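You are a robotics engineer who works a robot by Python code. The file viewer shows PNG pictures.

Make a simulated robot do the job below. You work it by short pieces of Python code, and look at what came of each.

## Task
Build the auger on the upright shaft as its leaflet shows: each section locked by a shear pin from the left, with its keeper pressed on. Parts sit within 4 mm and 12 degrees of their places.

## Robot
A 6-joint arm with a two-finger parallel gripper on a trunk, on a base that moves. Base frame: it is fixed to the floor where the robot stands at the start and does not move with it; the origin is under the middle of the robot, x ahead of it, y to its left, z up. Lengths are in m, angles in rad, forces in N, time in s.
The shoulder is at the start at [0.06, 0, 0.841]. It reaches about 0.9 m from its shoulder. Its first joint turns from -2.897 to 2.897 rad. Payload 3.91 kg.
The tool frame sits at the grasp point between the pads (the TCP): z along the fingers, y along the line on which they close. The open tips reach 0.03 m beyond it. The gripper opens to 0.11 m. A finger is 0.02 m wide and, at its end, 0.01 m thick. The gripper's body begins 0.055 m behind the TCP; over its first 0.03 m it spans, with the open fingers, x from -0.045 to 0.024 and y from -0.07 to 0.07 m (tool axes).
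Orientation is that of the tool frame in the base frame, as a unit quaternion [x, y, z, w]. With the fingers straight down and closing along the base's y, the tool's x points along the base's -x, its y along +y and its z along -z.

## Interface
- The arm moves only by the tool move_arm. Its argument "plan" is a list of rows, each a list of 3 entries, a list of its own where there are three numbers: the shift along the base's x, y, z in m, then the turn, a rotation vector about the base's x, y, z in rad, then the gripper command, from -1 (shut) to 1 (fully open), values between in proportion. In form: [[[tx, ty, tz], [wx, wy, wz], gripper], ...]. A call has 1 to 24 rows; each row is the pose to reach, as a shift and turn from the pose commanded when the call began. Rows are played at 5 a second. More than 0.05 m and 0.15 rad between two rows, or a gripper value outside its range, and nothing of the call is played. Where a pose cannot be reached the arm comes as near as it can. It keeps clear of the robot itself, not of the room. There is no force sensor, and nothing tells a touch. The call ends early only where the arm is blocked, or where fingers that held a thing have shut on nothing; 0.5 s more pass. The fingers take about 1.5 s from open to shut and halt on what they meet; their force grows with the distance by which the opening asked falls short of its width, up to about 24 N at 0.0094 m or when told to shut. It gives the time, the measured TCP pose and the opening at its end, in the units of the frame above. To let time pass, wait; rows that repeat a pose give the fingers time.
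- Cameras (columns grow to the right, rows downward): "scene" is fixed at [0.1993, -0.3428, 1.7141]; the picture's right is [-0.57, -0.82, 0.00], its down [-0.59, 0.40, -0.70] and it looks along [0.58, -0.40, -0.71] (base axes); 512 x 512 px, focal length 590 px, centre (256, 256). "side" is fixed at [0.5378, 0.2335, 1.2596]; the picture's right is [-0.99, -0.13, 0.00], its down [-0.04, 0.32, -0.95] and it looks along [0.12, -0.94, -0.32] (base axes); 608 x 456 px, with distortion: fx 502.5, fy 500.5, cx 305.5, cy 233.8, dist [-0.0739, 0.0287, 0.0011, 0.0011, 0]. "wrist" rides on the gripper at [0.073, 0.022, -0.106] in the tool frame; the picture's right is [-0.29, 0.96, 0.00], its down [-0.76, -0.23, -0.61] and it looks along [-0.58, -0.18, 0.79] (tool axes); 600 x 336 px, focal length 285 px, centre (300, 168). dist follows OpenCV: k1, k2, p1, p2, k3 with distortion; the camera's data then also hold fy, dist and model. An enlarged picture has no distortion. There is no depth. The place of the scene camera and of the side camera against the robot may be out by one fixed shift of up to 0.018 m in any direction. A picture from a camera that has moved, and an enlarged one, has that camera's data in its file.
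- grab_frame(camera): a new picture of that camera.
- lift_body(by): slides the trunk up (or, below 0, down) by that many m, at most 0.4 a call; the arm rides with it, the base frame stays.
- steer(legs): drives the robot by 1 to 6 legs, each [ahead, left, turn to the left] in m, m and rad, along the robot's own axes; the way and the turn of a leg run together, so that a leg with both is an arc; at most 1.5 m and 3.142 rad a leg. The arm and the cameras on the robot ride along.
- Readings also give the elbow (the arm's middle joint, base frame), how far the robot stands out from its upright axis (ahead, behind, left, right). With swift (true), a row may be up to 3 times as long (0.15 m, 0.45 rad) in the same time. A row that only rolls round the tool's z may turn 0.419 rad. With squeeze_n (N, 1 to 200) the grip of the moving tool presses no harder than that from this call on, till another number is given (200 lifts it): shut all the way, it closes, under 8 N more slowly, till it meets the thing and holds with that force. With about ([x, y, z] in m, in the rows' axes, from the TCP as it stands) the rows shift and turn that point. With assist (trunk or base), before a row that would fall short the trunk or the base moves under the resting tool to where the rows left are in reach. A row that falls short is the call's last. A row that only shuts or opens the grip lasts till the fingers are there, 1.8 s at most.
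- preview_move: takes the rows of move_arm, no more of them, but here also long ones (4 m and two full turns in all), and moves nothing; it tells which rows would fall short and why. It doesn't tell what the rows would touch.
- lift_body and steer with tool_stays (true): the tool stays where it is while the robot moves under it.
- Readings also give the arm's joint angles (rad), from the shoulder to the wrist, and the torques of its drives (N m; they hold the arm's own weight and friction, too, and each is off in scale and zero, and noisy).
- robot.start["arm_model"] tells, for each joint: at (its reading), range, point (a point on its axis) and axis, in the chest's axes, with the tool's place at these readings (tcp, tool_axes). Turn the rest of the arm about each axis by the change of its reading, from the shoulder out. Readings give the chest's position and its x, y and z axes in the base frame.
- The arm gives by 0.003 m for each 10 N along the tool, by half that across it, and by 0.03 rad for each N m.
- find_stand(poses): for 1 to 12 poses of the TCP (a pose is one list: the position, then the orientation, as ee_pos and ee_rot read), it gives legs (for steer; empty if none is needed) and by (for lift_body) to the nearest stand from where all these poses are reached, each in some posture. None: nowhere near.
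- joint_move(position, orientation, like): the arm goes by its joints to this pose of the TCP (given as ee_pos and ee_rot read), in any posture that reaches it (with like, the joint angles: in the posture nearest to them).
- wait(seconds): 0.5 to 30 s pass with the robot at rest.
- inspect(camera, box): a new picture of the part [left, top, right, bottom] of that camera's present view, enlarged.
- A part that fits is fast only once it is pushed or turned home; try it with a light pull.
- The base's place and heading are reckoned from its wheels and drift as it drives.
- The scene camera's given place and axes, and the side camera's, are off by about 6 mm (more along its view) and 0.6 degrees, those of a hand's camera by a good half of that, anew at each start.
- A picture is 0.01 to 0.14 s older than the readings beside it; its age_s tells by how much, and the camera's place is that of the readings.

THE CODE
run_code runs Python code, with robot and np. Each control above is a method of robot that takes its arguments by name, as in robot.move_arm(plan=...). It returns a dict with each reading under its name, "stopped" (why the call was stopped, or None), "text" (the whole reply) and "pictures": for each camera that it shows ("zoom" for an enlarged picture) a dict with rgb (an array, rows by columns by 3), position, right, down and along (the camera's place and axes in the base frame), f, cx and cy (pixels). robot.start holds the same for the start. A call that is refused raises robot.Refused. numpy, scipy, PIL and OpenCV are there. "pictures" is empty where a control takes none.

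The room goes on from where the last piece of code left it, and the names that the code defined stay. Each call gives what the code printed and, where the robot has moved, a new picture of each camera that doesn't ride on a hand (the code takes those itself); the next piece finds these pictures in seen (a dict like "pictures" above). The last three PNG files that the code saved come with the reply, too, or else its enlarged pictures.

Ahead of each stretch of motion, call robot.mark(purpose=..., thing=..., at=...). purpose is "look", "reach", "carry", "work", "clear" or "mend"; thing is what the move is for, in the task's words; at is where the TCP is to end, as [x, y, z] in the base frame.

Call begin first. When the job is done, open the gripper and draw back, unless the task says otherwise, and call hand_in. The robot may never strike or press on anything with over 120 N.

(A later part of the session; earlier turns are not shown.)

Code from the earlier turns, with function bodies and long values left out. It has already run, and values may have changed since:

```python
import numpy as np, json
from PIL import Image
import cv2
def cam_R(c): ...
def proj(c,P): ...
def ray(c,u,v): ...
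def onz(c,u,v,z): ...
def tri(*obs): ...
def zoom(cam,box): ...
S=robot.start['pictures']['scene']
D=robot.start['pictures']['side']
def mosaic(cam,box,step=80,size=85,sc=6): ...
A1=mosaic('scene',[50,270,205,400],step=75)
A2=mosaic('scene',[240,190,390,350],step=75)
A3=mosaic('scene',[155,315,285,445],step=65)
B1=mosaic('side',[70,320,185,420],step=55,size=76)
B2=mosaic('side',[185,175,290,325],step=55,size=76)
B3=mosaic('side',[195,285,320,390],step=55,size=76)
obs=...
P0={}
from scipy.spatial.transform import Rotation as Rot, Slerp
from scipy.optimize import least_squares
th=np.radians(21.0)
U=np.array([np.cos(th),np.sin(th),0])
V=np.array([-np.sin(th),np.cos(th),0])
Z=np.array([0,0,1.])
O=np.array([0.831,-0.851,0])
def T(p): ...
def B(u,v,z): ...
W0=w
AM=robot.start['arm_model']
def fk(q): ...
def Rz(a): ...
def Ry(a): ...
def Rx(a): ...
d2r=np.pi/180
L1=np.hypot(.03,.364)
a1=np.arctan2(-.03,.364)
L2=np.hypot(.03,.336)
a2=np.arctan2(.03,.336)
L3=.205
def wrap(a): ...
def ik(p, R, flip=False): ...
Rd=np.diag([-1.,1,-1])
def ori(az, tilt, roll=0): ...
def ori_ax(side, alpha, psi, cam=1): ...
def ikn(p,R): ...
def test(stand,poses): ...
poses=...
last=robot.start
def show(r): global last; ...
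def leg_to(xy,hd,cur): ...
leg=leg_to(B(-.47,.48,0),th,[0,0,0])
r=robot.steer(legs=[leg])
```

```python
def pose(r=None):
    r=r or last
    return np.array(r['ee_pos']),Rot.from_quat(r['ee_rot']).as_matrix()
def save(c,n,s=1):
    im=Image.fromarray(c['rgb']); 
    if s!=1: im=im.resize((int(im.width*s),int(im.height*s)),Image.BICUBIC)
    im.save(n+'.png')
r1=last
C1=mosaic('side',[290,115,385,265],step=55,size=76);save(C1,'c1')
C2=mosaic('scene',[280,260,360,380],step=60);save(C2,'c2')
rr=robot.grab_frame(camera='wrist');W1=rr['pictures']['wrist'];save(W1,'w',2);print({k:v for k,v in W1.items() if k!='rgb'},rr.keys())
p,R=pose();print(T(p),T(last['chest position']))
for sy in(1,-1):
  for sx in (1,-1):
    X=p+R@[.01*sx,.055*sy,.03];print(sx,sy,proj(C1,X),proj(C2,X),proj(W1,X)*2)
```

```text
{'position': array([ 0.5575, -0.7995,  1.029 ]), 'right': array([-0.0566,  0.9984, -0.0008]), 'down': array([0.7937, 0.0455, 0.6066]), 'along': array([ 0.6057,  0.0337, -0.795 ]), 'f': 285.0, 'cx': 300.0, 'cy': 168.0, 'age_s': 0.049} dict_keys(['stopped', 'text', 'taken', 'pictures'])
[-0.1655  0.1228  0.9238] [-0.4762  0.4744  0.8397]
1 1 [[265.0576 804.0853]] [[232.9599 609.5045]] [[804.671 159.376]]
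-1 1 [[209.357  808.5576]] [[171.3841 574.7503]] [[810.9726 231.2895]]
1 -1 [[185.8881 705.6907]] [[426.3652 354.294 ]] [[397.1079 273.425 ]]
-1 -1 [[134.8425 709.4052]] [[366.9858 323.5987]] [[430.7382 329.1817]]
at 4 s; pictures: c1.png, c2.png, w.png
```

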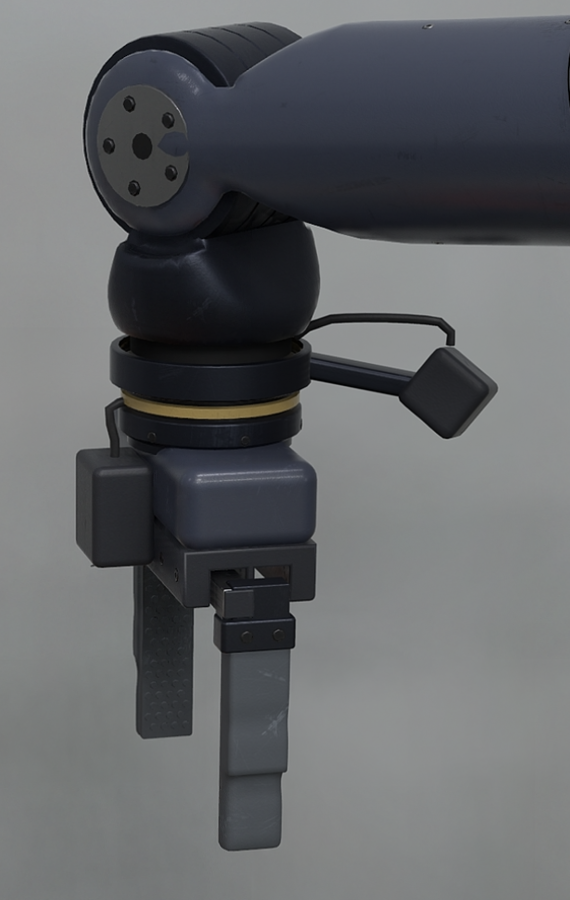

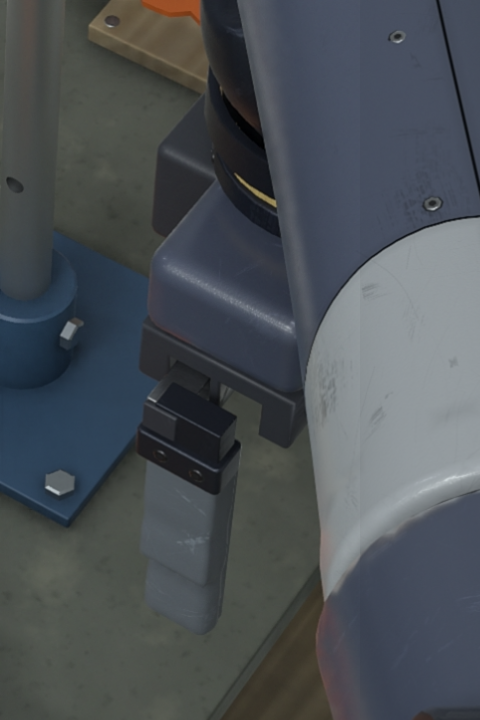

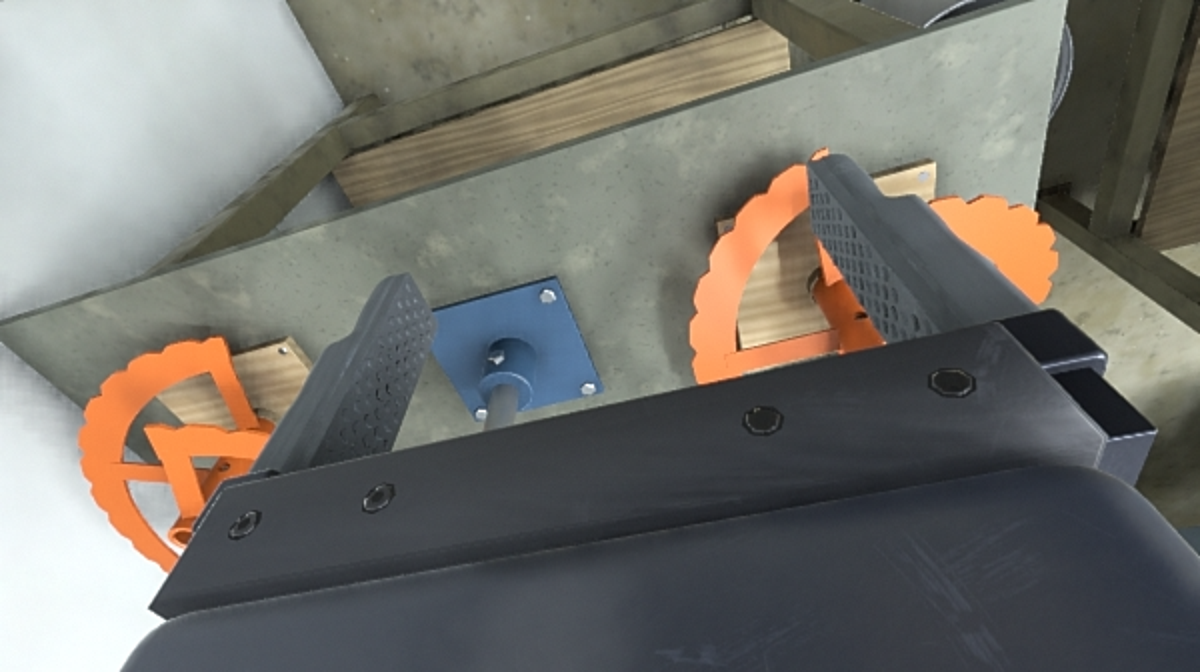

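```python
for o in ([(C1,246,637),(C2,161,457)],[(C1,278,635),(C2,196,476)]):
    X,e=tri(*o);print(R.T@(X-p),e)
print('bolts from wrist',[T(onz(W1,u/2,v/2,.71)) for u,v in [(548,296),(589,389),(481,414)]])
print('edge',[T(onz(W1,u/2,v/2,.70)) for u,v in [(0,325),(500,172),(1020,5)]])
```

```text
[-0.0061  0.0716 -0.0392] [0.004055810367687733, 0.004055810367687803]
[ 0.0048  0.0718 -0.0393] [0.0042369874628314, 0.00423698746283148]
bolts from wrist [array([-0.0477,  0.0488,  0.71  ]), array([0.0404, 0.0483, 0.71  ]), array([ 0.0399, -0.041 ,  0.71  ])]
edge [array([-0.1381, -0.337 ,  0.7   ]), array([-0.133,  0.05 ,  0.7  ]), array([-0.133 ,  0.3343,  0.7   ])]
at 4 s; pictures: none, as the robot has not moved
```

```python
robot.mark(purpose='reach',thing='first spacer ring',at=list(last['ee_pos']))
r=robot.lift_body(by=0.2,tool_stays=True);show(r)
leg=leg_to(B(-.452,.04,0),th,r['robot x, y, heading']);print(leg)
r=robot.steer(legs=[leg],tool_stays=True);show(r);print(r['text']);print(T(r['chest position']),T(r['ee_pos']))
```

```text
t 7.1 stopped None pos [0.633, -0.7978, 0.9229] rot [-0.175, 0.985, 0.001, -0.001] w 0.1101 
 q [ 53.6  34.9   0.   92.6   0.   52.6 -53.6] tq [-0.06, -13.83, -0.6, -7.57, -0.04, 0.01, 0.27] chest [0.2168, -0.5787, 1.0411] base [0.2168, -0.5787, 0.348]
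[0.02784247437263094, -0.43409055482621567, 0.01851914291880924]
t 16.0 stopped None pos [0.6302, -0.7886, 0.9239] rot [-0.171, 0.985, -0.003, 0.0] w 0.1101 
 q [-19.9  11.6   0.  127.7  -0.4  40.8  21.2] tq [-0.44, -5.56, -0.62, -5.23, 0.05, -0.19, 0.27] chest [0.3916, -0.9644, 1.0399] base [0.3893, -0.9613, 0.359]
t: 16.0
ee_pos: [0.6302, -0.7886, 0.9239]
ee_rot: [-0.171, 0.985, -0.003, 0.0]
width: 0.1101
joint angles: [-0.347, 0.202, 0.0, 2.229, -0.007, 0.712, 0.37]
joint torques: [-0.44, -5.56, -0.62, -5.23, 0.05, -0.19, 0.27]
elbow: [0.4816, -0.9156, 1.4033]
trunk travel left (down, up): [-0.481, 0.109]
robot x, y, heading: [0.3893, -0.9613, 0.359]
stands out: [0.343, 0.296, 0.296, 0.296]
chest position: [0.3916, -0.9644, 1.0399]
chest axes: [[0.9362, 0.3515, -0.0004], [-0.3515, 0.9362, -0.0003], [0.0003, 0.0004, 1.0]]
[-0.4509  0.0516  1.0399] [-0.1651  0.1302  0.9239]
at 16 s; pictures: scene, side
```

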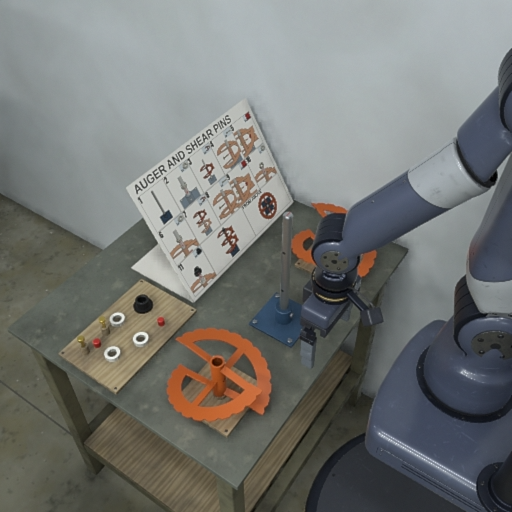

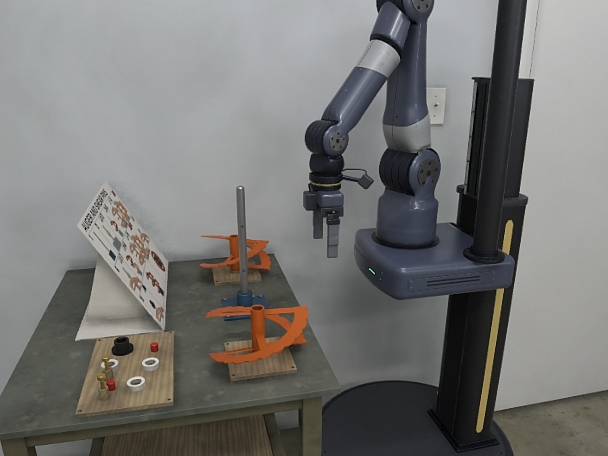

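```python
NOM={'scene':S,'side':D}
def raw(cam): return robot.grab_frame(camera=cam)['pictures'][cam]
def mosaic(cam,box,sc=6):
    c0=raw(cam) if cam=='wrist' else NOM[cam]
    Hh,Ww=c0['rgb'].shape[:2]; bw,bh=int(Ww/sc),int(Hh/sc)
    x0,y0,x1,y1=[int(b) for b in box]
    Vv=dict(position=c0['position'],right=c0['right'],down=c0['down'],along=c0['along'],f=c0['f']*sc,cx=(c0['cx']-x0)*sc,cy=(c0['cy']-y0)*sc,name=cam,pid=len(POSES)-1)
    W,H=(x1-x0)*sc,(y1-y0)*sc
    acc=np.zeros((H,W,3));wt=np.zeros((H,W,1))
    m=5 if cam=='side' else 0
    xa,xb,ya,yb=max(0,x0-m),min(Ww,x1+m),max(0,y0-m),min(Hh,y1+m)
    xs=np.linspace(min(xa,Ww-bw),max(xb-bw,0),max(1,int(np.ceil((xb-xa-bw)/(bw-8)))+1)); ys=np.linspace(min(ya,Hh-bh),max(yb-bh,0),max(1,int(np.ceil((yb-ya-bh)/(bh-8)))+1))
    for y in ys:
        for x in xs:
            z=zoom(cam,[int(x),int(y),int(x)+bw,int(y)+bh]); s=Vv['f']/z['f']
            M=np.array([[s,0,Vv['cx']-s*(z['cx']-.5)],[0,s,Vv['cy']-s*(z['cy']-.5)]])
            h_,w_=z['rgb'].shape[:2]; ww=np.outer(np.minimum(np.arange(h_)+1,h_-np.arange(h_)).clip(0,40),np.minimum(np.arange(w_)+1,w_-np.arange(w_)).clip(0,40)).astype(np.float32)
            acc+=cv2.warpAffine(z['rgb'].astype(np.float32)*ww[...,None],M,(W,H)); wt[...,0]+=cv2.warpAffine(ww,M,(W,H))
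    Vv['rgb']=np.clip(acc/np.maximum(wt,1e-6),0,255).astype(np.uint8); return Vv
POSES=[pose()]
for c in (A1,A2,A3): c['name']='scene';c['pid']=0
for c in (B1,B2,B3): c['name']='side';c['pid']=0
import time;t0=time.time()
C1=mosaic('side',[295,160,385,265]);save(C1,'c1',1.5)
C2=mosaic('scene',[290,270,390,375]);save(C2,'c2',1.5)
W1=mosaic('wrist',[20,40,550,290],sc=3);save(W1,'w');print(time.time()-t0)
```

```text
8.196723461151123
at 16 s; pictures: c1.png, c2.png, w.png
```

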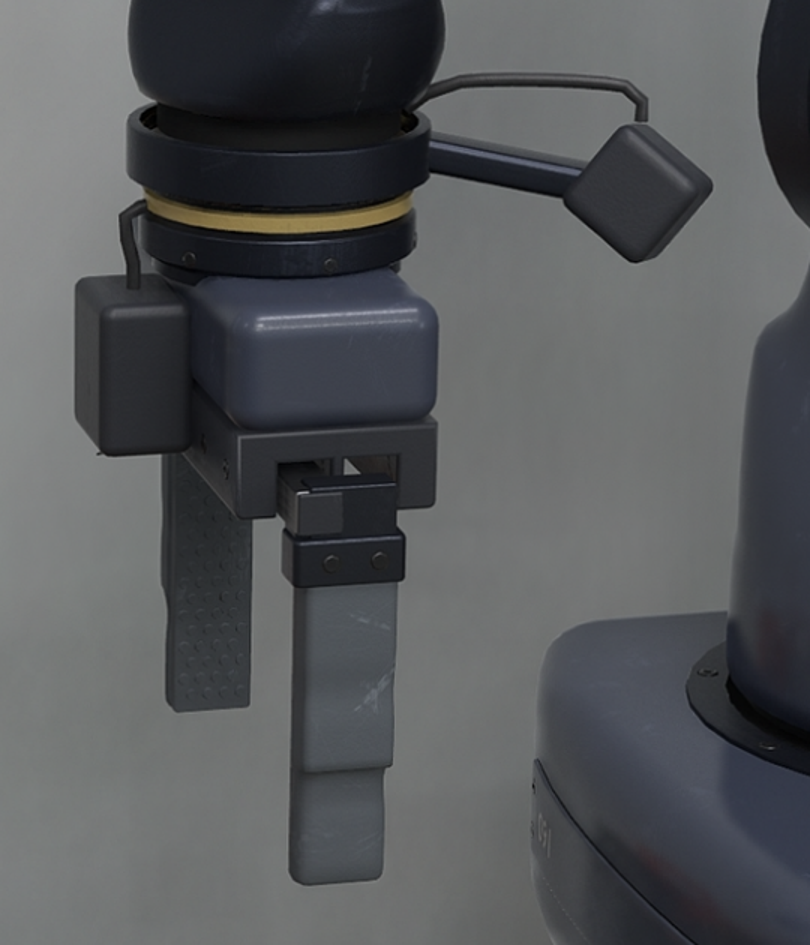

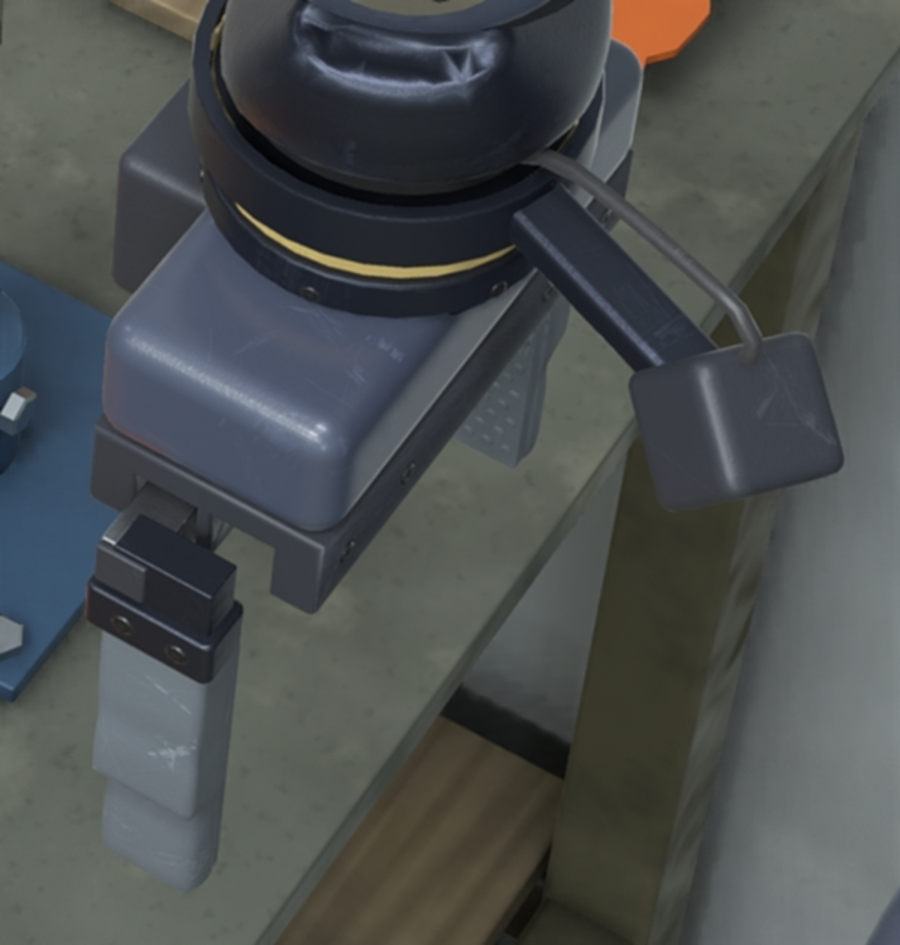

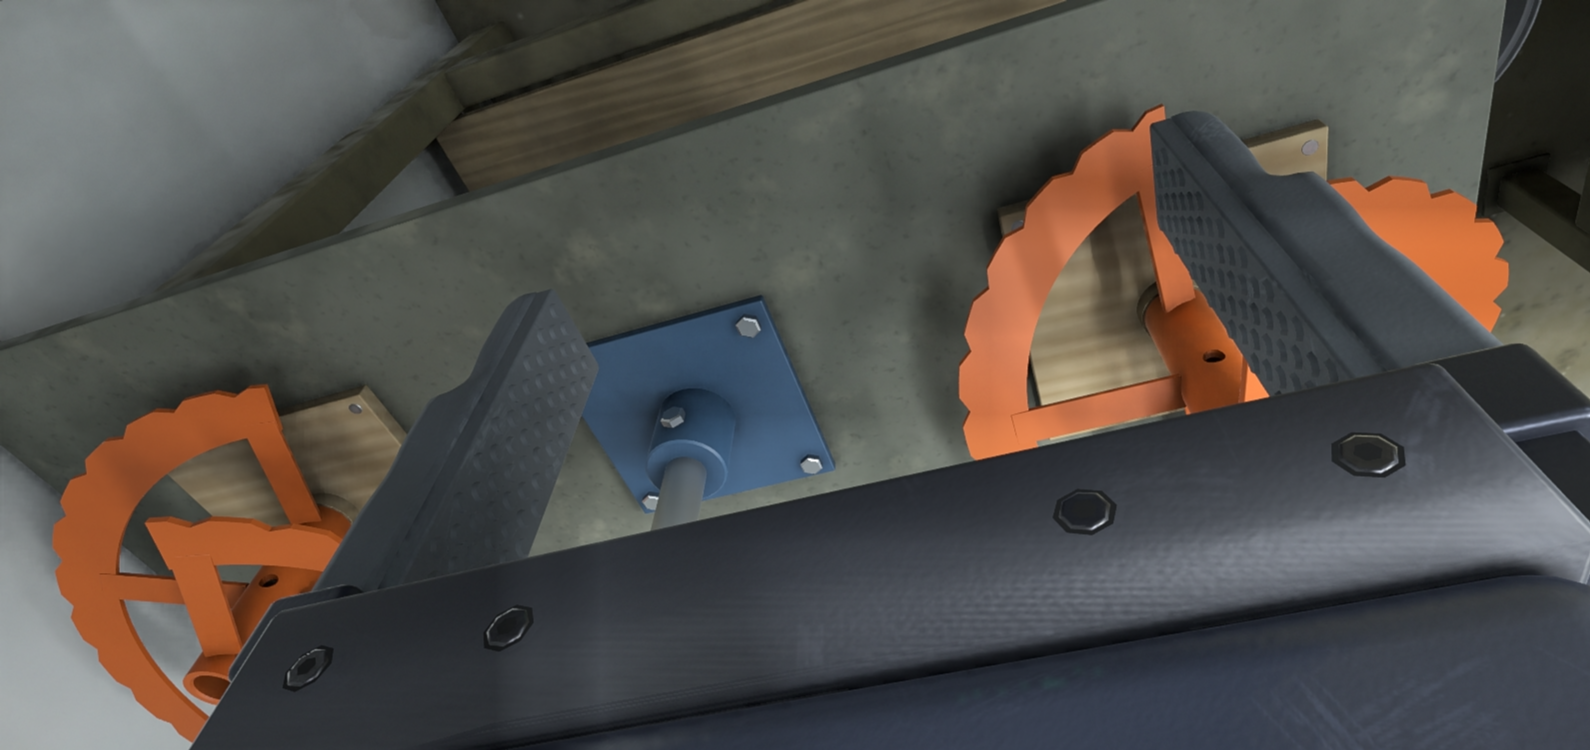

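```python
PAR={}  # name:(prior,sigma)
def par(n,v,s): PAR[n]=(np.atleast_1d(np.array(v,float)),np.broadcast_to(np.array(s,float),np.atleast_1d(v).shape))
par('scene_r',[0,0,0],.015);par('side_r',[0,0,0],.015);par('scene_t',[0,0,0],.008);par('side_t',[0,0,0],.008);par('shift',[0,0,0],.02)
par('wrist_r',[0,0,0],.006);par('wrist_t',[0,0,0],.004)
par('O',[.831,-.851],.03);par('th',21*d2r,.03)
for n,v,s in [('pb',[.045,.71],.02),('zs',.709,.02),('zt',1.012,.02),('zh',[.807,.918],.02),('ss',.058,.01),('sN',[0,.229],[.0005,.02]),('sF',[0,-.218],[.0005,.02]),('zsec',.819,.02),
  ('tray',[.254,.215,.076,.12],.02),('fb',[.0055,.017,-.051],.01),('rs',[.023,.025,.045,-.065],.01),('rail',[.023,.055,-.055,-.075],[.01,.01,.0005,.01]),('tip',[.009,.03],[.001,.0005])]: par(n,v,s)
for k in ('pinA','pinB','keepA','keepB','ringA','ringB','ringC','bush'): par(k,T(P0[k])[:2],.02)
par('zpin',.757,.02);par('zkeep',.724,.02);par('zring',.719,.02);par('zbush',.733,.02)
def TW(x,u,v,z): return np.array([*x['O'],0])+Rz(x['th'][0])@np.array([u,v,z],float)
WP={}
for n,(a,b) in dict(pb1=(1,-1),pb2=(-1,-1),pb3=(-1,1),pb4=(1,1)).items(): WP[n]=lambda x,a=a,b=b:TW(x,a*x['pb'][0],b*x['pb'][0],x['pb'][1])
for n,(a,b) in dict(ts1=(1,-1),ts2=(-1,-1),ts3=(-1,1),ts4=(1,1)).items(): WP[n]=lambda x,a=a,b=b:TW(x,x['tray'][0]+a*x['tray'][2],x['tray'][1]+b*x['tray'][3],x['zs'][0])
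for s in 'NF':
    for i,(a,b) in enumerate([(1,-1),(-1,-1),(-1,1),(1,1)]): WP[f's{s}{i+1}']=lambda x,a=a,b=b,s=s:TW(x,x['s'+s][0]+a*x['ss'][0],x['s'+s][1]+b*x['ss'][0],x['zs'][0])
    WP['sec'+s]=lambda x,s=s:TW(x,*x['s'+s],x['zsec'][0])
for k in ('pinA','pinB','keepA','keepB','ringA','ringB','ringC','bush'): WP[k]=lambda x,k=k:TW(x,*x[k],x['z'+k.rstrip('ABC')][0])
WP['shaft']=lambda x:TW(x,0,0,x['zt'][0]);WP['holeL']=lambda x:TW(x,0,.0098,x['zh'][0]);WP['holeU']=lambda x:TW(x,0,.0098,x['zh'][1])
TP={}
for a,an in((1,'+'),(-1,'-')):
    for b,bn in((1,'+'),(-1,'-')):
        TP['fb'+an+bn]=lambda x,w,a=a,b=b:np.array([a*x['fb'][0],b*(w/2+x['fb'][1]),x['fb'][2]])
        TP['ri'+an+bn]=lambda x,w,a=a,b=b:np.array([a*x['rs'][0],b*x['rs'][1],x['rs'][3]])
        TP['ro'+an+bn]=lambda x,w,a=a,b=b:np.array([a*x['rs'][0],b*x['rs'][2],x['rs'][3]])
        TP['rf'+an+bn]=lambda x,w,a=a,b=b:np.array([a*x['rail'][0],b*x['rail'][1],x['rail'][2]])
        TP['rb'+an+bn]=lambda x,w,a=a,b=b:np.array([a*x['rail'][0],b*x['rail'][1],x['rail'][3]])
        TP['tip'+an+bn]=lambda x,w,a=a,b=b:np.array([a*x['tip'][0],b*w/2,x['tip'][1]])
WID=[last['width']]
OBS=[]
def ob(c,s=1,sig=1.0,**kw):
    for n,(u,v) in kw.items(): OBS.append((c,n,u/s,v/s,sig))
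def getpose(x,i):
    p,R=POSES[i]; k=f'pose{i}'
    if k in x: return p+x[k][:3],Rot.from_rotvec(x[k][3:]).as_matrix()@R
    return p,R
p,R=POSES[0]; WR0=cam_R(W0)@np.diag([-1.,1,-1]); WT0=np.diag([-1.,1,-1])@(W0['position']-np.array(robot.start['ee_pos']))
print(WT0,WR0,R.T@(W1['position']-p),cam_R(W1)@R)
```

```text
[ 0.074   0.0226 -0.107 ] [[-0.2905  0.9569  0.0002]
 [-0.7594 -0.2304 -0.6085]
 [-0.5822 -0.1768  0.7935]] [ 0.0709  0.0243 -0.1056] [[-0.2922  0.9564 -0.0013]
 [-0.7601 -0.2331 -0.6066]
 [-0.5805 -0.1764  0.795 ]]
at 16 s; pictures: none, as the robot has not moved
```

```python
WT0=np.array([.073,.0222,-.106]); WR0=Rot.from_matrix(WR0).as_matrix()
def tool_from_cam(c):
    R=Rot.from_matrix(cam_R(c).T@WR0).as_matrix(); return np.array(c['position'])-R@WT0,R
def now(): return tool_from_cam(raw('wrist'))
print(now()[0],now()[0],pose()[0],Rot.from_matrix(now()[1]).as_quat())
POSES[0]=tool_from_cam(W1)
def newpose():
    POSES.append(now());WID.append(last['width']);par(f'pose{len(POSES)-1}',np.zeros(6),[.0003]*3+[.001]*3);return POSES[-1]
par('pose0',np.zeros(6),[.0003]*3+[.001]*3)
def cal(c,x=None):
    x=x or X; n=c['name']; o=dict(c)
    if n=='wrist':
        p,R=getpose(x,c['pid']); M=WR0@Rot.from_rotvec(x['wrist_r']).as_matrix().T@R.T; o['position']=p+R@(WT0+x['wrist_t'])
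    else:
        M=cam_R(NOM[n])@Rot.from_rotvec(x[n+'_r']).as_matrix().T; o['position']=NOM[n]['position']+x[n+'_t']+x['shift']
    o['right'],o['down'],o['along']=M; return o
def point(n,pid,x=None):
    x=x or X
    if n in WP: return WP[n](x)
    p,R=getpose(x,pid); return p+R@TP[n](x,WID[pid])
X={}
def solve(verbose=True,thr=2.0):
    global X,SD
    ks=list(PAR); m0=np.concatenate([PAR[k][0] for k in ks]); s0=np.concatenate([PAR[k][1] for k in ks]); ix=np.cumsum([0]+[len(PAR[k][0]) for k in ks])
    un=lambda v:{k:v[ix[i]:ix[i+1]] for i,k in enumerate(ks)}
    def res(y):
        x=un(m0+s0*y); cc={}; out=[y]
        for c,n,u,v,sg in OBS:
            if id(c) not in cc: cc[id(c)]=cal(c,x)
            out.append((proj(cc[id(c)],point(n,c['pid'],x))[0]-[u,v])/sg)
        return np.concatenate(out)
    y0=(np.concatenate([X.get(k,PAR[k][0]) for k in ks])-m0)/s0
    so=least_squares(res,y0,method='lm'); X=un(m0+s0*so.x); SD=un(s0*np.sqrt(np.diag(np.linalg.inv(so.jac.T@so.jac))))
    e=so.fun[len(m0):].reshape(-1,2); print('rms',np.sqrt((e**2).mean()))
    for (c,n,u,v,sg),ee in zip(OBS,e):
        if np.abs(ee).max()>thr: print('  out',c['name'],c['pid'],n,ee*sg)
    if verbose:
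        for k in ks:
            if verbose is True or k in verbose: print(k,X[k],'+-',SD[k])
ren=dict(fs1='sF4',fs2='sF3',ns='sN3')
for k,o in obs.items():
    k=ren.get(k,k)
    if k in WP:
        for c,u,v in o: OBS.append((c,k,u,v,1.0))
ob(A2,pb3=(299,900),sF1=(499,274));ob(B2,sF2=(407,526));ob(B3,sN4=(226,549),sN1=(193,359))
ob(W1,pb3=(748,327),pb4=(811,465),sN3=(1310,148),sF3=(355,408))
ob(W1,sig=2,**{'ro++':(1368,455),'ri++':(1085,512),'ri+-':(508,628),'ro+-':(308,668),'rf++':(1438,363),'rf+-':(274,612)})
ob(W1,sig=3,**{'tip++':(1151,124),'tip+-':(551,289),'tip--':(599,369),'tip-+':(1158,222)})
ob(C1,1.5,**{'fb-+':(331,564),'fb++':(378,561),'ro-+':(226,469),'ri-+':(205,443),'rf-+':(241,519),'rf++':(436,507),'rb-+':(240,431),'rb++':(438,420),'tip+-':(249,707),'tip--':(175,712)})
ob(C2,1.5,**{'fb-+':(121,625),'fb++':(175,655),'ro++':(347,551),'ri++':(408,472),'ri+-':(548,290),'rf++':(313,613),'rf-+':(90,491),'tip+-':(516,467)})
solve()
```

```text
[ 0.6312 -0.7859  0.9233] [ 0.6312 -0.7859  0.9233] [ 0.6302 -0.7886  0.9239] [-0.1701  0.9854 -0.0022 -0.0011]
rms 0.5738680691008988
  out side 0 pb4 [-0.4655 -3.0072]
  out side 0 secF [2.1436 0.053 ]
scene_r [ 0.0062 -0.001  -0.0069] +- [0.001  0.0008 0.0018]
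side_r [ 0.0004  0.0043 -0.0055] +- [0.0007 0.0008 0.0018]
scene_t [-0.0033  0.0045 -0.0038] +- [0.0055 0.0056 0.0056]
side_t [ 0.0046 -0.006   0.0041] +- [0.0055 0.0057 0.0055]
shift [ 0.008  -0.0096  0.0019] +- [0.0057 0.0062 0.0059]
wrist_r [-0.0017 -0.0008 -0.0057] +- [0.0013 0.0014 0.0016]
wrist_t [ 0.0012 -0.0018 -0.0032] +- [0.0004 0.0002 0.0005]
O [ 0.8276 -0.8483] +- [0.0009 0.0007]
th [0.3586] +- [0.0019]
pb [0.0445 0.711 ] +- [0.0002 0.0012]
zs [0.7111] +- [0.0012]
zt [1.0059] +- [0.0006]
zh [0.8059 0.9147] +- [0.0009 0.0006]
ss [0.0572] +- [0.0003]
sN [-0.0001  0.2272] +- [0.0002 0.001 ]
sF [-0.0001 -0.2116] +- [0.0002 0.001 ]
zsec [0.818] +- [0.0008]
tray [0.2488 0.2153 0.0744 0.1189] +- [0.0011 0.001  0.0003 0.0005]
fb [ 0.0054  0.0157 -0.0478] +- [0.0001 0.0005 0.0005]
rs [ 0.0229  0.0249  0.0453 -0.063 ] +- [0.0002 0.0002 0.0003 0.0004]
rail [ 0.0225  0.0545 -0.0546 -0.0743] +- [0.0001 0.0003 0.0004 0.0005]
tip [0.0096 0.0296] +- [0.0002 0.0004]
pinA [0.2855 0.2473] +- [0.0013 0.0012]
pinB [0.2856 0.3063] +- [0.0013 0.0014]
keepA [0.205  0.1632] +- [0.001  0.0009]
keepB [0.277  0.2799] +- [0.0013 0.0013]
ringA [0.2871 0.2103] +- [0.0013 0.001 ]
ringB [0.2104 0.2205] +- [0.001  0.0011]
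ringC [0.233  0.2808] +- [0.0011 0.0013]
bush [0.2699 0.1483] +- [0.0012 0.0009]
zpin [0.7586] +- [0.0011]
zkeep [0.7259] +- [0.0012]
zring [0.7211] +- [0.0012]
zbush [0.7346] +- [0.0012]
pose0 [-0.      0.     -0.     -0.0002 -0.0006  0.0001] +- [0.0003 0.0003 0.0003 0.0009 0.0009 0.001 ]
at 16 s; pictures: none, as the robot has not moved
```

```python
OBS[:]=[o for o in OBS if not(o[0] is B2 and o[1] in('pb4','secF'))]
def sync():
    global O,th,U,V,RT
    O=np.array([*X['O'],0]);th=X['th'][0];RT=Rz(th);U=RT[:,0];V=RT[:,1]
sync()
def basis(a):
    a=np.asarray(a,float);a=a/np.linalg.norm(a);e=np.cross(a,[1,0,0] if abs(a[2])>.7 else [0,0,1]);e/=np.linalg.norm(e);return e,np.cross(a,e)
def circ(c,r,a=(0,0,1),n=40):
    e,f=basis(a);t=np.linspace(0,2*np.pi,n,endpoint=False)[:,None];return np.asarray(c)+r*(np.cos(t)*e+np.sin(t)*f)
def over(c,sets,name=None,s=1.5,crop=None):
    im=cv2.resize(c['rgb'],None,fx=s,fy=s,interpolation=cv2.INTER_CUBIC);cc=cal(c)
    cols=[(0,255,0),(0,255,255),(255,0,255),(255,255,0)]
    for i,P in enumerate(sets):
        for u,v in proj(cc,P)*s: cv2.circle(im,(int(round((u+(s-1)/2)*16)),int(round((v+(s-1)/2)*16))),12,cols[i%4],-1,cv2.LINE_AA,4)
    if crop is not None: im=im[int(crop[1]*s):int(crop[3]*s),int(crop[0]*s):int(crop[2]*s)]
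    if name: Image.fromarray(im).save(name+'.png')
    return im
def hcat(ims,name):
    h=max(i.shape[0] for i in ims); Image.fromarray(np.hstack([np.pad(i,((0,h-i.shape[0]),(0,4),(0,0))) for i in ims])).save(name+'.png')
def traymodel():
    s=[]
    for k in ('ringA','ringB','ringC'): c=WP[k](X); s+=[circ(c,.0165),circ(c,.0105),circ(c-.011*Z,.0165)]
    for k in ('pinA','pinB'): c=WP[k](X); s+=[circ(c,.007,n=20),circ(c-.007*Z,.007,n=20),circ(c-.024*Z,.003,n=12),circ(c-.024*Z,.0085,n=20),circ(c-.048*Z,.0085,n=20)]
    for k in ('keepA','keepB'): c=WP[k](X); s+=[circ(c,.0075,n=20),circ(c-.015*Z,.0075,n=20)]
    c=WP['bush'](X); s+=[circ(c,.0145),circ(c,.0105),circ(c-.018*Z,.021),circ(c-.024*Z,.021)]
    return s
over(A1,traymodel(),'o1',2.5,[140,120,720,570]);over(B1,traymodel(),'o2',2.5,[120,90,560,520])
s=[circ(B(0,0,X['zt'][0]),.0065),circ(B(0,0,X['zt'][0]-.004),.0095),circ(B(0,0,.85),.0095),circ(B(0,0,.748),.0095),circ(B(0,0,.748),.0185),circ(B(0,.0095,X['zh'][0]),.0037,V,14),circ(B(0,.0095,X['zh'][1]),.0037,V,14)]
for k in 'NF': c=WP['sec'+k](X); s+=[circ(c,.0135),circ(c,.0105),circ(c-.098*Z,.0135)]
s+=[circ(WP['secN'](X)-.049*Z-.0132*U,.0037,U,14)]
hcat([over(A2,s,None,1.5,[190,110,640,830]),over(A3,s,None,3,[300,220,460,530]),over(B2,s,None,1.3,[240,50,490,850])],'o3')
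```

```text
at 16 s; pictures: o1.png, o2.png, o3.png
```

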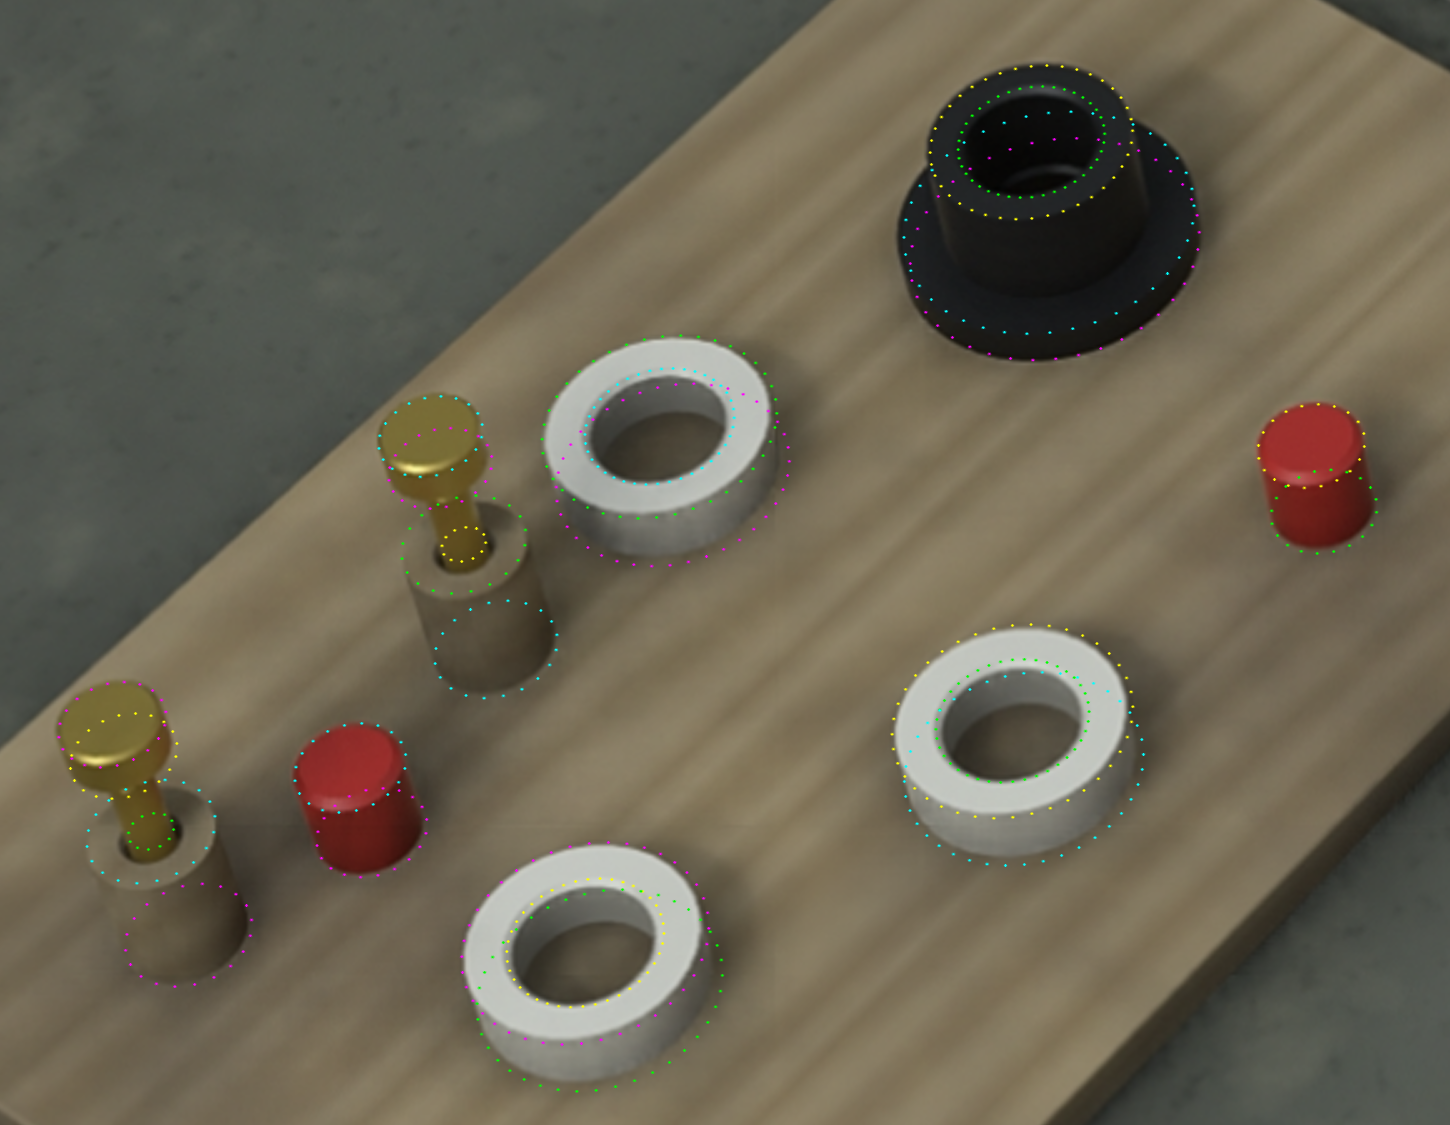

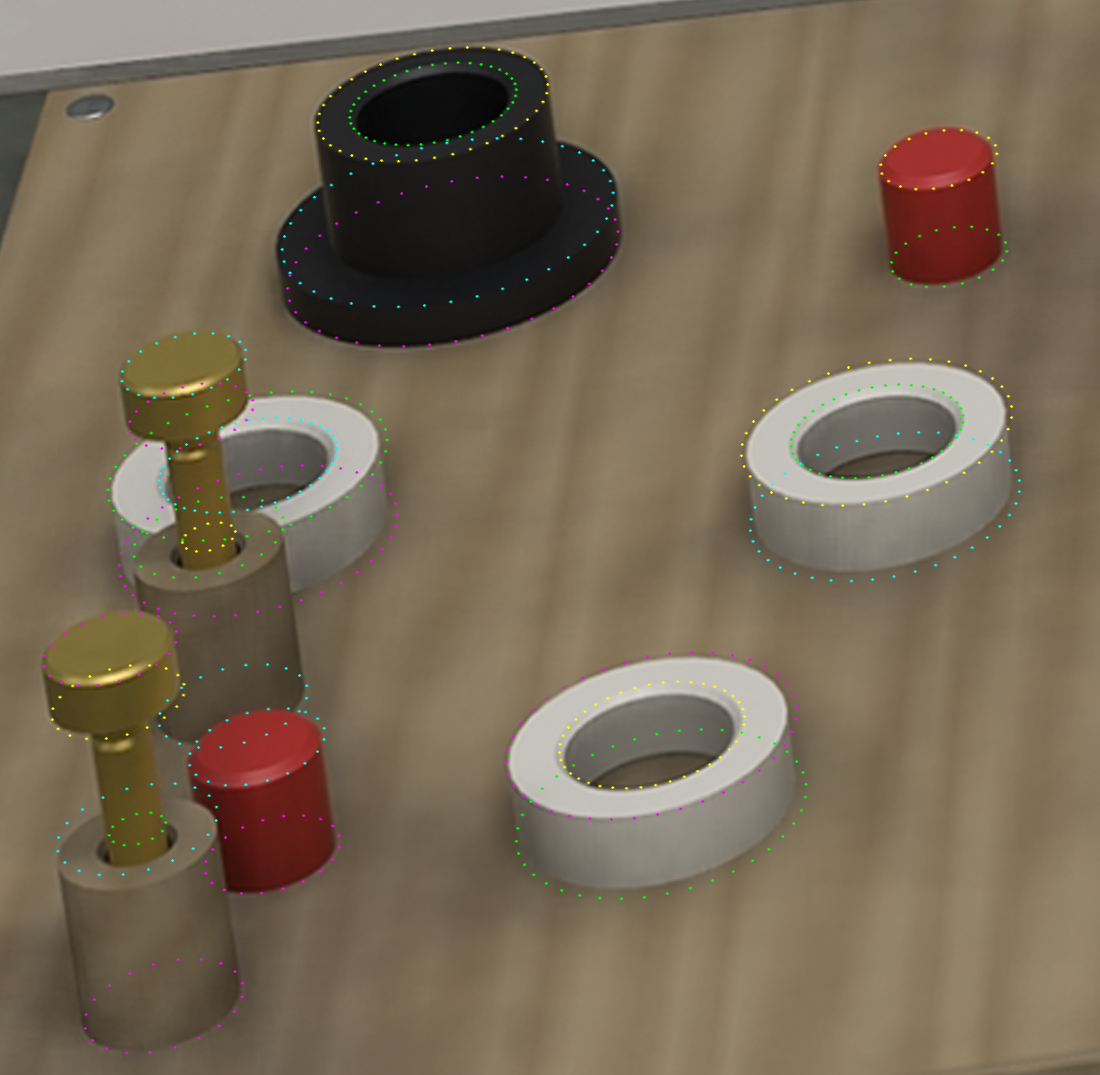

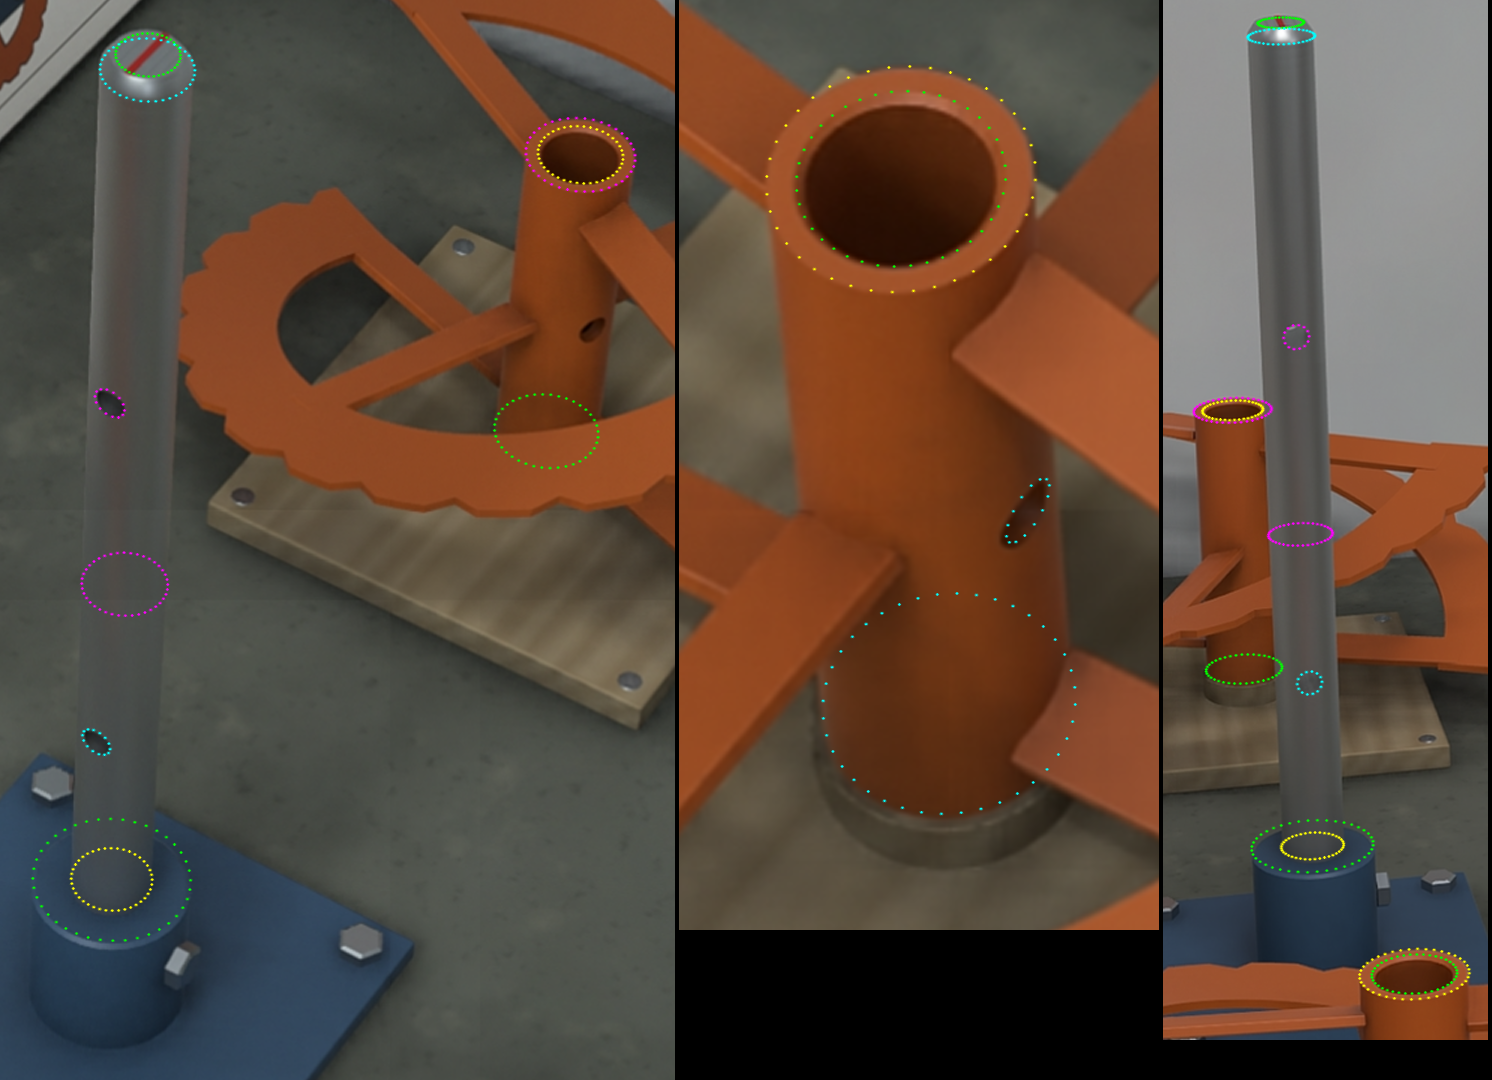

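```python
from scipy.interpolate import BSpline
def cylpts(c,r,h,a=(0,0,1),st=.002):
    a=np.asarray(a,float);out=[circ(np.asarray(c)+a*t,r,a,max(8,int(2*np.pi*r/st))) for t in np.linspace(0,h,max(2,int(abs(h)/st/1.5)))]
    return np.vstack(out)
def secpts():
    # hole along local x, origin at the hole
    out=[cylpts([0,0,-.05],.0135,.1)]
    for k in (0,1):
        for ph in np.linspace(0,np.pi,90):
            for rr in np.linspace(.072,.1,8):
                for dz in(-.0015,.0015): out.append([[rr*np.cos(ph+k*np.pi),rr*np.sin(ph+k*np.pi),-.0425+.085*ph/np.pi+dz]])
        for ph in (.04,np.pi/2,np.pi-.04):
            e=np.array([np.cos(ph+k*np.pi),np.sin(ph+k*np.pi),0]);f=np.cross(Z,e)
            for rr in np.arange(.013,.08,.003):
                for s in(-.0075,0,.0075):
                    for dz in(-.002,.002): out.append([rr*e+s*f+Z*(-.0425+.085*ph/np.pi+dz)])
    return np.vstack(out)
SEC=secpts()
ENV={}
def build_env():
    zs=X['zring'][0]-.010
    ENV['shaft']=cylpts(B(0,0,.746),.0095,X['zt'][0]-.746);ENV['boss']=cylpts(B(0,0,.70),.019,X['zh'][0]-.06-.70)
    for k in('ringA','ringB','ringC'): ENV[k]=cylpts(WP[k](X),.016,-.01)
    for k in('keepA','keepB'): ENV[k]=cylpts(WP[k](X),.0074,-.015)
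    for k in('pinA','pinB'): c=WP[k](X);ENV[k]=np.vstack([cylpts(c,.007,-.006),cylpts(c,.0032,-.04)]);ENV['holder'+k[-1]]=cylpts(c-.025*Z,.0086,-.023)
    c=WP['bush'](X);ENV['bush']=np.vstack([cylpts(c,.0147,-.024),cylpts(c-.018*Z,.0215,-.006)])
    for k,a in(('N',0),('F',-25)): c=WP['sec'+k](X)-.05*Z;ENV['sec'+k]=SEC@(RT@Rz(a*d2r)).T+c;ENV['peg'+k]=cylpts(c,.009,-.06)
    ENV['leaflet']=np.array([B(.193+.145*t,v,.70+.265*t) for t in np.linspace(0,1,50) for v in np.linspace(-.36,.076,60)])
build_env()
def sdbox(P,lo,hi):
    lo=np.array(lo);hi=np.array(hi);q=np.abs(P-(lo+hi)/2)-(hi-lo)/2;return np.linalg.norm(np.maximum(q,0),axis=1)+np.minimum(q.max(1),0)
def sdcap(P,a,b,r):
    a=np.array(a);b=np.array(b);t=np.clip((P-a)@(b-a)/max(1e-12,(b-a)@(b-a)),0,1);return np.linalg.norm(P-a-t[:,None]*(b-a),axis=1)-r
def chest(): return np.array(last['chest position']),np.array(last['chest axes']).T
def IK(p,R,flip):
    c,Rc=chest();return ik(Rc.T@(p-c),Rot.from_matrix(Rc.T@R).as_matrix(),flip)
def FK(q):
    c,Rc=chest();A=Rz(-q[0]);el=np.array([.06,0,0])+A@Ry(q[1])@[-.03,0,.364];F=A@Ry(q[1]+q[3]);w=el+F@[.03,0,.336];R=F@Rz(q[4])@Ry(q[5])@Rz(q[6])
    return c+Rc@(w+R[:,2]*L3),Rot.from_matrix(Rc@R).as_matrix(),c+Rc@(w-F[:,2]*.3)
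def clear(p,R,w,skip=(),held=None,top=3,only=None):
    out=[];q=IK(p,R,False);wr=p-R[:,2]*L3;fe=FK(q)[2] if q is not None else wr+.01*Z
    for k,Pw in ENV.items():
        if k in skip or (only and k not in only): continue
        P=(Pw-p)@R;Pa=P.copy();Pa[:,1]=np.abs(Pa[:,1])-w/2
        ds=dict(tip=sdbox(Pa,[-.01,0,.003],[.01,.01,.03]),finger=np.minimum(sdbox(Pa,[-.0105,0,-.043],[.0105,.015,.005]),sdbox(Pa,[-.0125,-.002,-.068],[.0125,.016,-.043])),
          body=np.minimum(sdbox(P,[-.024,-.055,-.105],[.024,.055,-.055]),sdbox(P,[-.045,-.028,-.1],[-.02,.028,-.057])),wrist=np.minimum(sdcap(P,[0,0,-.12],[0,0,-.2],.039),sdcap(P,[0,0,-.205],[0,0,-.206],.052)),
          cam=np.minimum(sdcap(P,[.081,.0245,-.117],[.082,.0245,-.118],.023),sdcap(P,[0,0,-.13],[.08,.024,-.13],.012)),fore=sdcap(Pw,wr,fe,.045))
        for n,d in ds.items(): out.append((float(d.min()),k,n))
        if held is not None:
            from scipy.spatial import cKDTree
            out.append((float(cKDTree(held).query(P[::2])[0].min()),k,'held'))
    if not only:
        out.append((float(T(wr)[1]+.365-.055),'wall','wrist'));out.append((float((p+R@[.081,.0245,-.117])[2]-.023-.711),'table','cam'))
    out.sort();seen_=set();o=[]
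    for d,k,n in out:
        if k not in seen_ or only: seen_.add(k);o.append((round(d*1000,1),k,n))
    return o[:top]
def oriB(az,tilt,roll=0): return RT@ori(az,tilt,roll)
GR=np.array([.0075,0,.0275])
for k in('ringA','ringB','ringC'):
    for az in (0,20,30,40,50,60):
        R=oriB(az,45);p=WP[k](X)-.005*Z-R@GR;q=IK(p,R,True);print(k,az,clear(p,R,.042,[k]),None if q is None else np.round(q/d2r))
for az in(10,25,40):
  for z in(1.03,.75):
    R=oriB(az,45);p=B(0,0,z)-R@GR;print('shaft',az,z,clear(p,R,.032),np.round(IK(p,R,True)/d2r))
```

```text
ringA 0 [(-2.5, 'holderA', 'tip'), (-0.4, 'pinA', 'finger'), (11.3, 'bush', 'finger')] [-18.  76.   0.  63.  78. -13. -65.]
ringA 20 [(-3.7, 'holderA', 'tip'), (1.2, 'pinA', 'tip'), (6.2, 'bush', 'finger')] [-12.  75.   0.  65. -52.  -7.  46.]
ringA 30 [(-2.4, 'holderA', 'tip'), (1.4, 'pinA', 'tip'), (7.5, 'bush', 'finger')] [ -9.  76.   0.  63. -84. -15.  68.]
ringA 40 [(0.5, 'holderA', 'tip'), (5.5, 'pinA', 'tip'), (11.1, 'bush', 'finger')] [ -7.  77.   0.  59. -99. -23.  74.]
ringA 50 [(4.7, 'holderA', 'tip'), (10.2, 'pinA', 'tip'), (14.9, 'bush', 'finger')] [  -4.   79.    0.   54. -109.  -32.   76.]
ringA 60 [(8.7, 'holderA', 'tip'), (10.9, 'leaflet', 'wrist'), (14.1, 'pinA', 'tip')] [  -3.   82.    0.   47. -117.  -42.   77.]
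ringB 0 [(-20.1, 'secN', 'wrist'), (15.5, 'ringC', 'tip'), (17.4, 'keepA', 'finger')] [-22.  70.   0.  80.  51. -20. -33.]
ringB 20 [(-11.4, 'secN', 'cam'), (10.6, 'keepA', 'finger'), (17.9, 'ringC', 'tip')] [-15.  70.   0.  82. -12. -16.   8.]
ringB 30 [(-11.7, 'secN', 'cam'), (11.4, 'keepA', 'finger'), (21.7, 'ringC', 'tip')] [-12.  70.   0.  80. -43. -19.  29.]
ringB 40 [(1.0, 'secN', 'body'), (14.2, 'keepA', 'finger'), (26.5, 'ringC', 'tip')] [ -9.  71.   0.  78. -68. -23.  43.]
ringB 50 [(13.5, 'secN', 'body'), (18.3, 'keepA', 'finger'), (28.5, 'ringA', 'tip')] [ -6.  72.   0.  74. -87. -29.  52.]
ringB 60 [(21.8, 'keepA', 'finger'), (26.9, 'shaft', 'fore'), (27.9, 'ringA', 'tip')] [  -4.   74.    0.   69. -101.  -37.   58.]
ringC 0 [(-2.8, 'secN', 'cam'), (12.4, 'ringB', 'finger'), (28.6, 'keepB', 'tip')] [-27.  74.   0.  69.  77. -19. -56.]
ringC 20 [(2.4, 'secN', 'wrist'), (14.2, 'ringB', 'finger'), (20.0, 'keepB', 'tip')] [-21.  72.   0.  72.   4. -10.  -4.]
ringC 30 [(-2.0, 'secN', 'cam'), (16.1, 'keepB', 'tip'), (17.6, 'ringB', 'finger')] [-18.  73.   0.  72. -44. -12.  35.]
ringC 40 [(4.1, 'secN', 'cam'), (11.7, 'keepB', 'tip'), (20.2, 'holderA', 'tip')] [-15.  73.   0.  70. -73. -18.  54.]
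ringC 50 [(6.6, 'keepB', 'tip'), (16.5, 'secN', 'cam'), (22.1, 'holderA', 'tip')] [-12.  75.   0.  66. -92. -26.  63.]
ringC 60 [(3.0, 'keepB', 'tip'), (19.1, 'holderA', 'finger'), (20.0, 'pinA', 'finger')] [ -10.   76.    0.   61. -104.  -34.   67.]
shaft 10 1.03 [(21.6, 'shaft', 'tip'), (256.0, 'secF', 'tip'), (272.6, 'secN', 'tip')] [  17.    1.    0.  121. -129.  -25.  112.]
shaft 10 0.75 [(0.5, 'boss', 'tip'), (6.5, 'shaft', 'tip'), (56.9, 'secF', 'body')] [ 17.  59.   0. 125. -26. -49.  -2.]
shaft 25 1.03 [(21.6, 'shaft', 'tip'), (242.8, 'wall', 'wrist'), (257.7, 'secF', 'tip')] [  25.    5.    0.  117. -123.  -40.   91.]
shaft 25 0.75 [(0.5, 'boss', 'tip'), (6.5, 'shaft', 'tip'), (38.8, 'secF', 'body')] [ 25.  58.   0. 121. -50. -45.   1.]
shaft 40 1.03 [(21.6, 'shaft', 'tip'), (207.7, 'wall', 'wrist'), (259.9, 'secF', 'tip')] [  29.   10.    0.  112. -125.  -54.   79.]
shaft 40 0.75 [(0.6, 'boss', 'tip'), (6.5, 'shaft', 'tip'), (27.7, 'secF', 'body')] [ 29.  58.   0. 115. -76. -43.  10.]
at 16 s; pictures: none, as the robot has not moved
```

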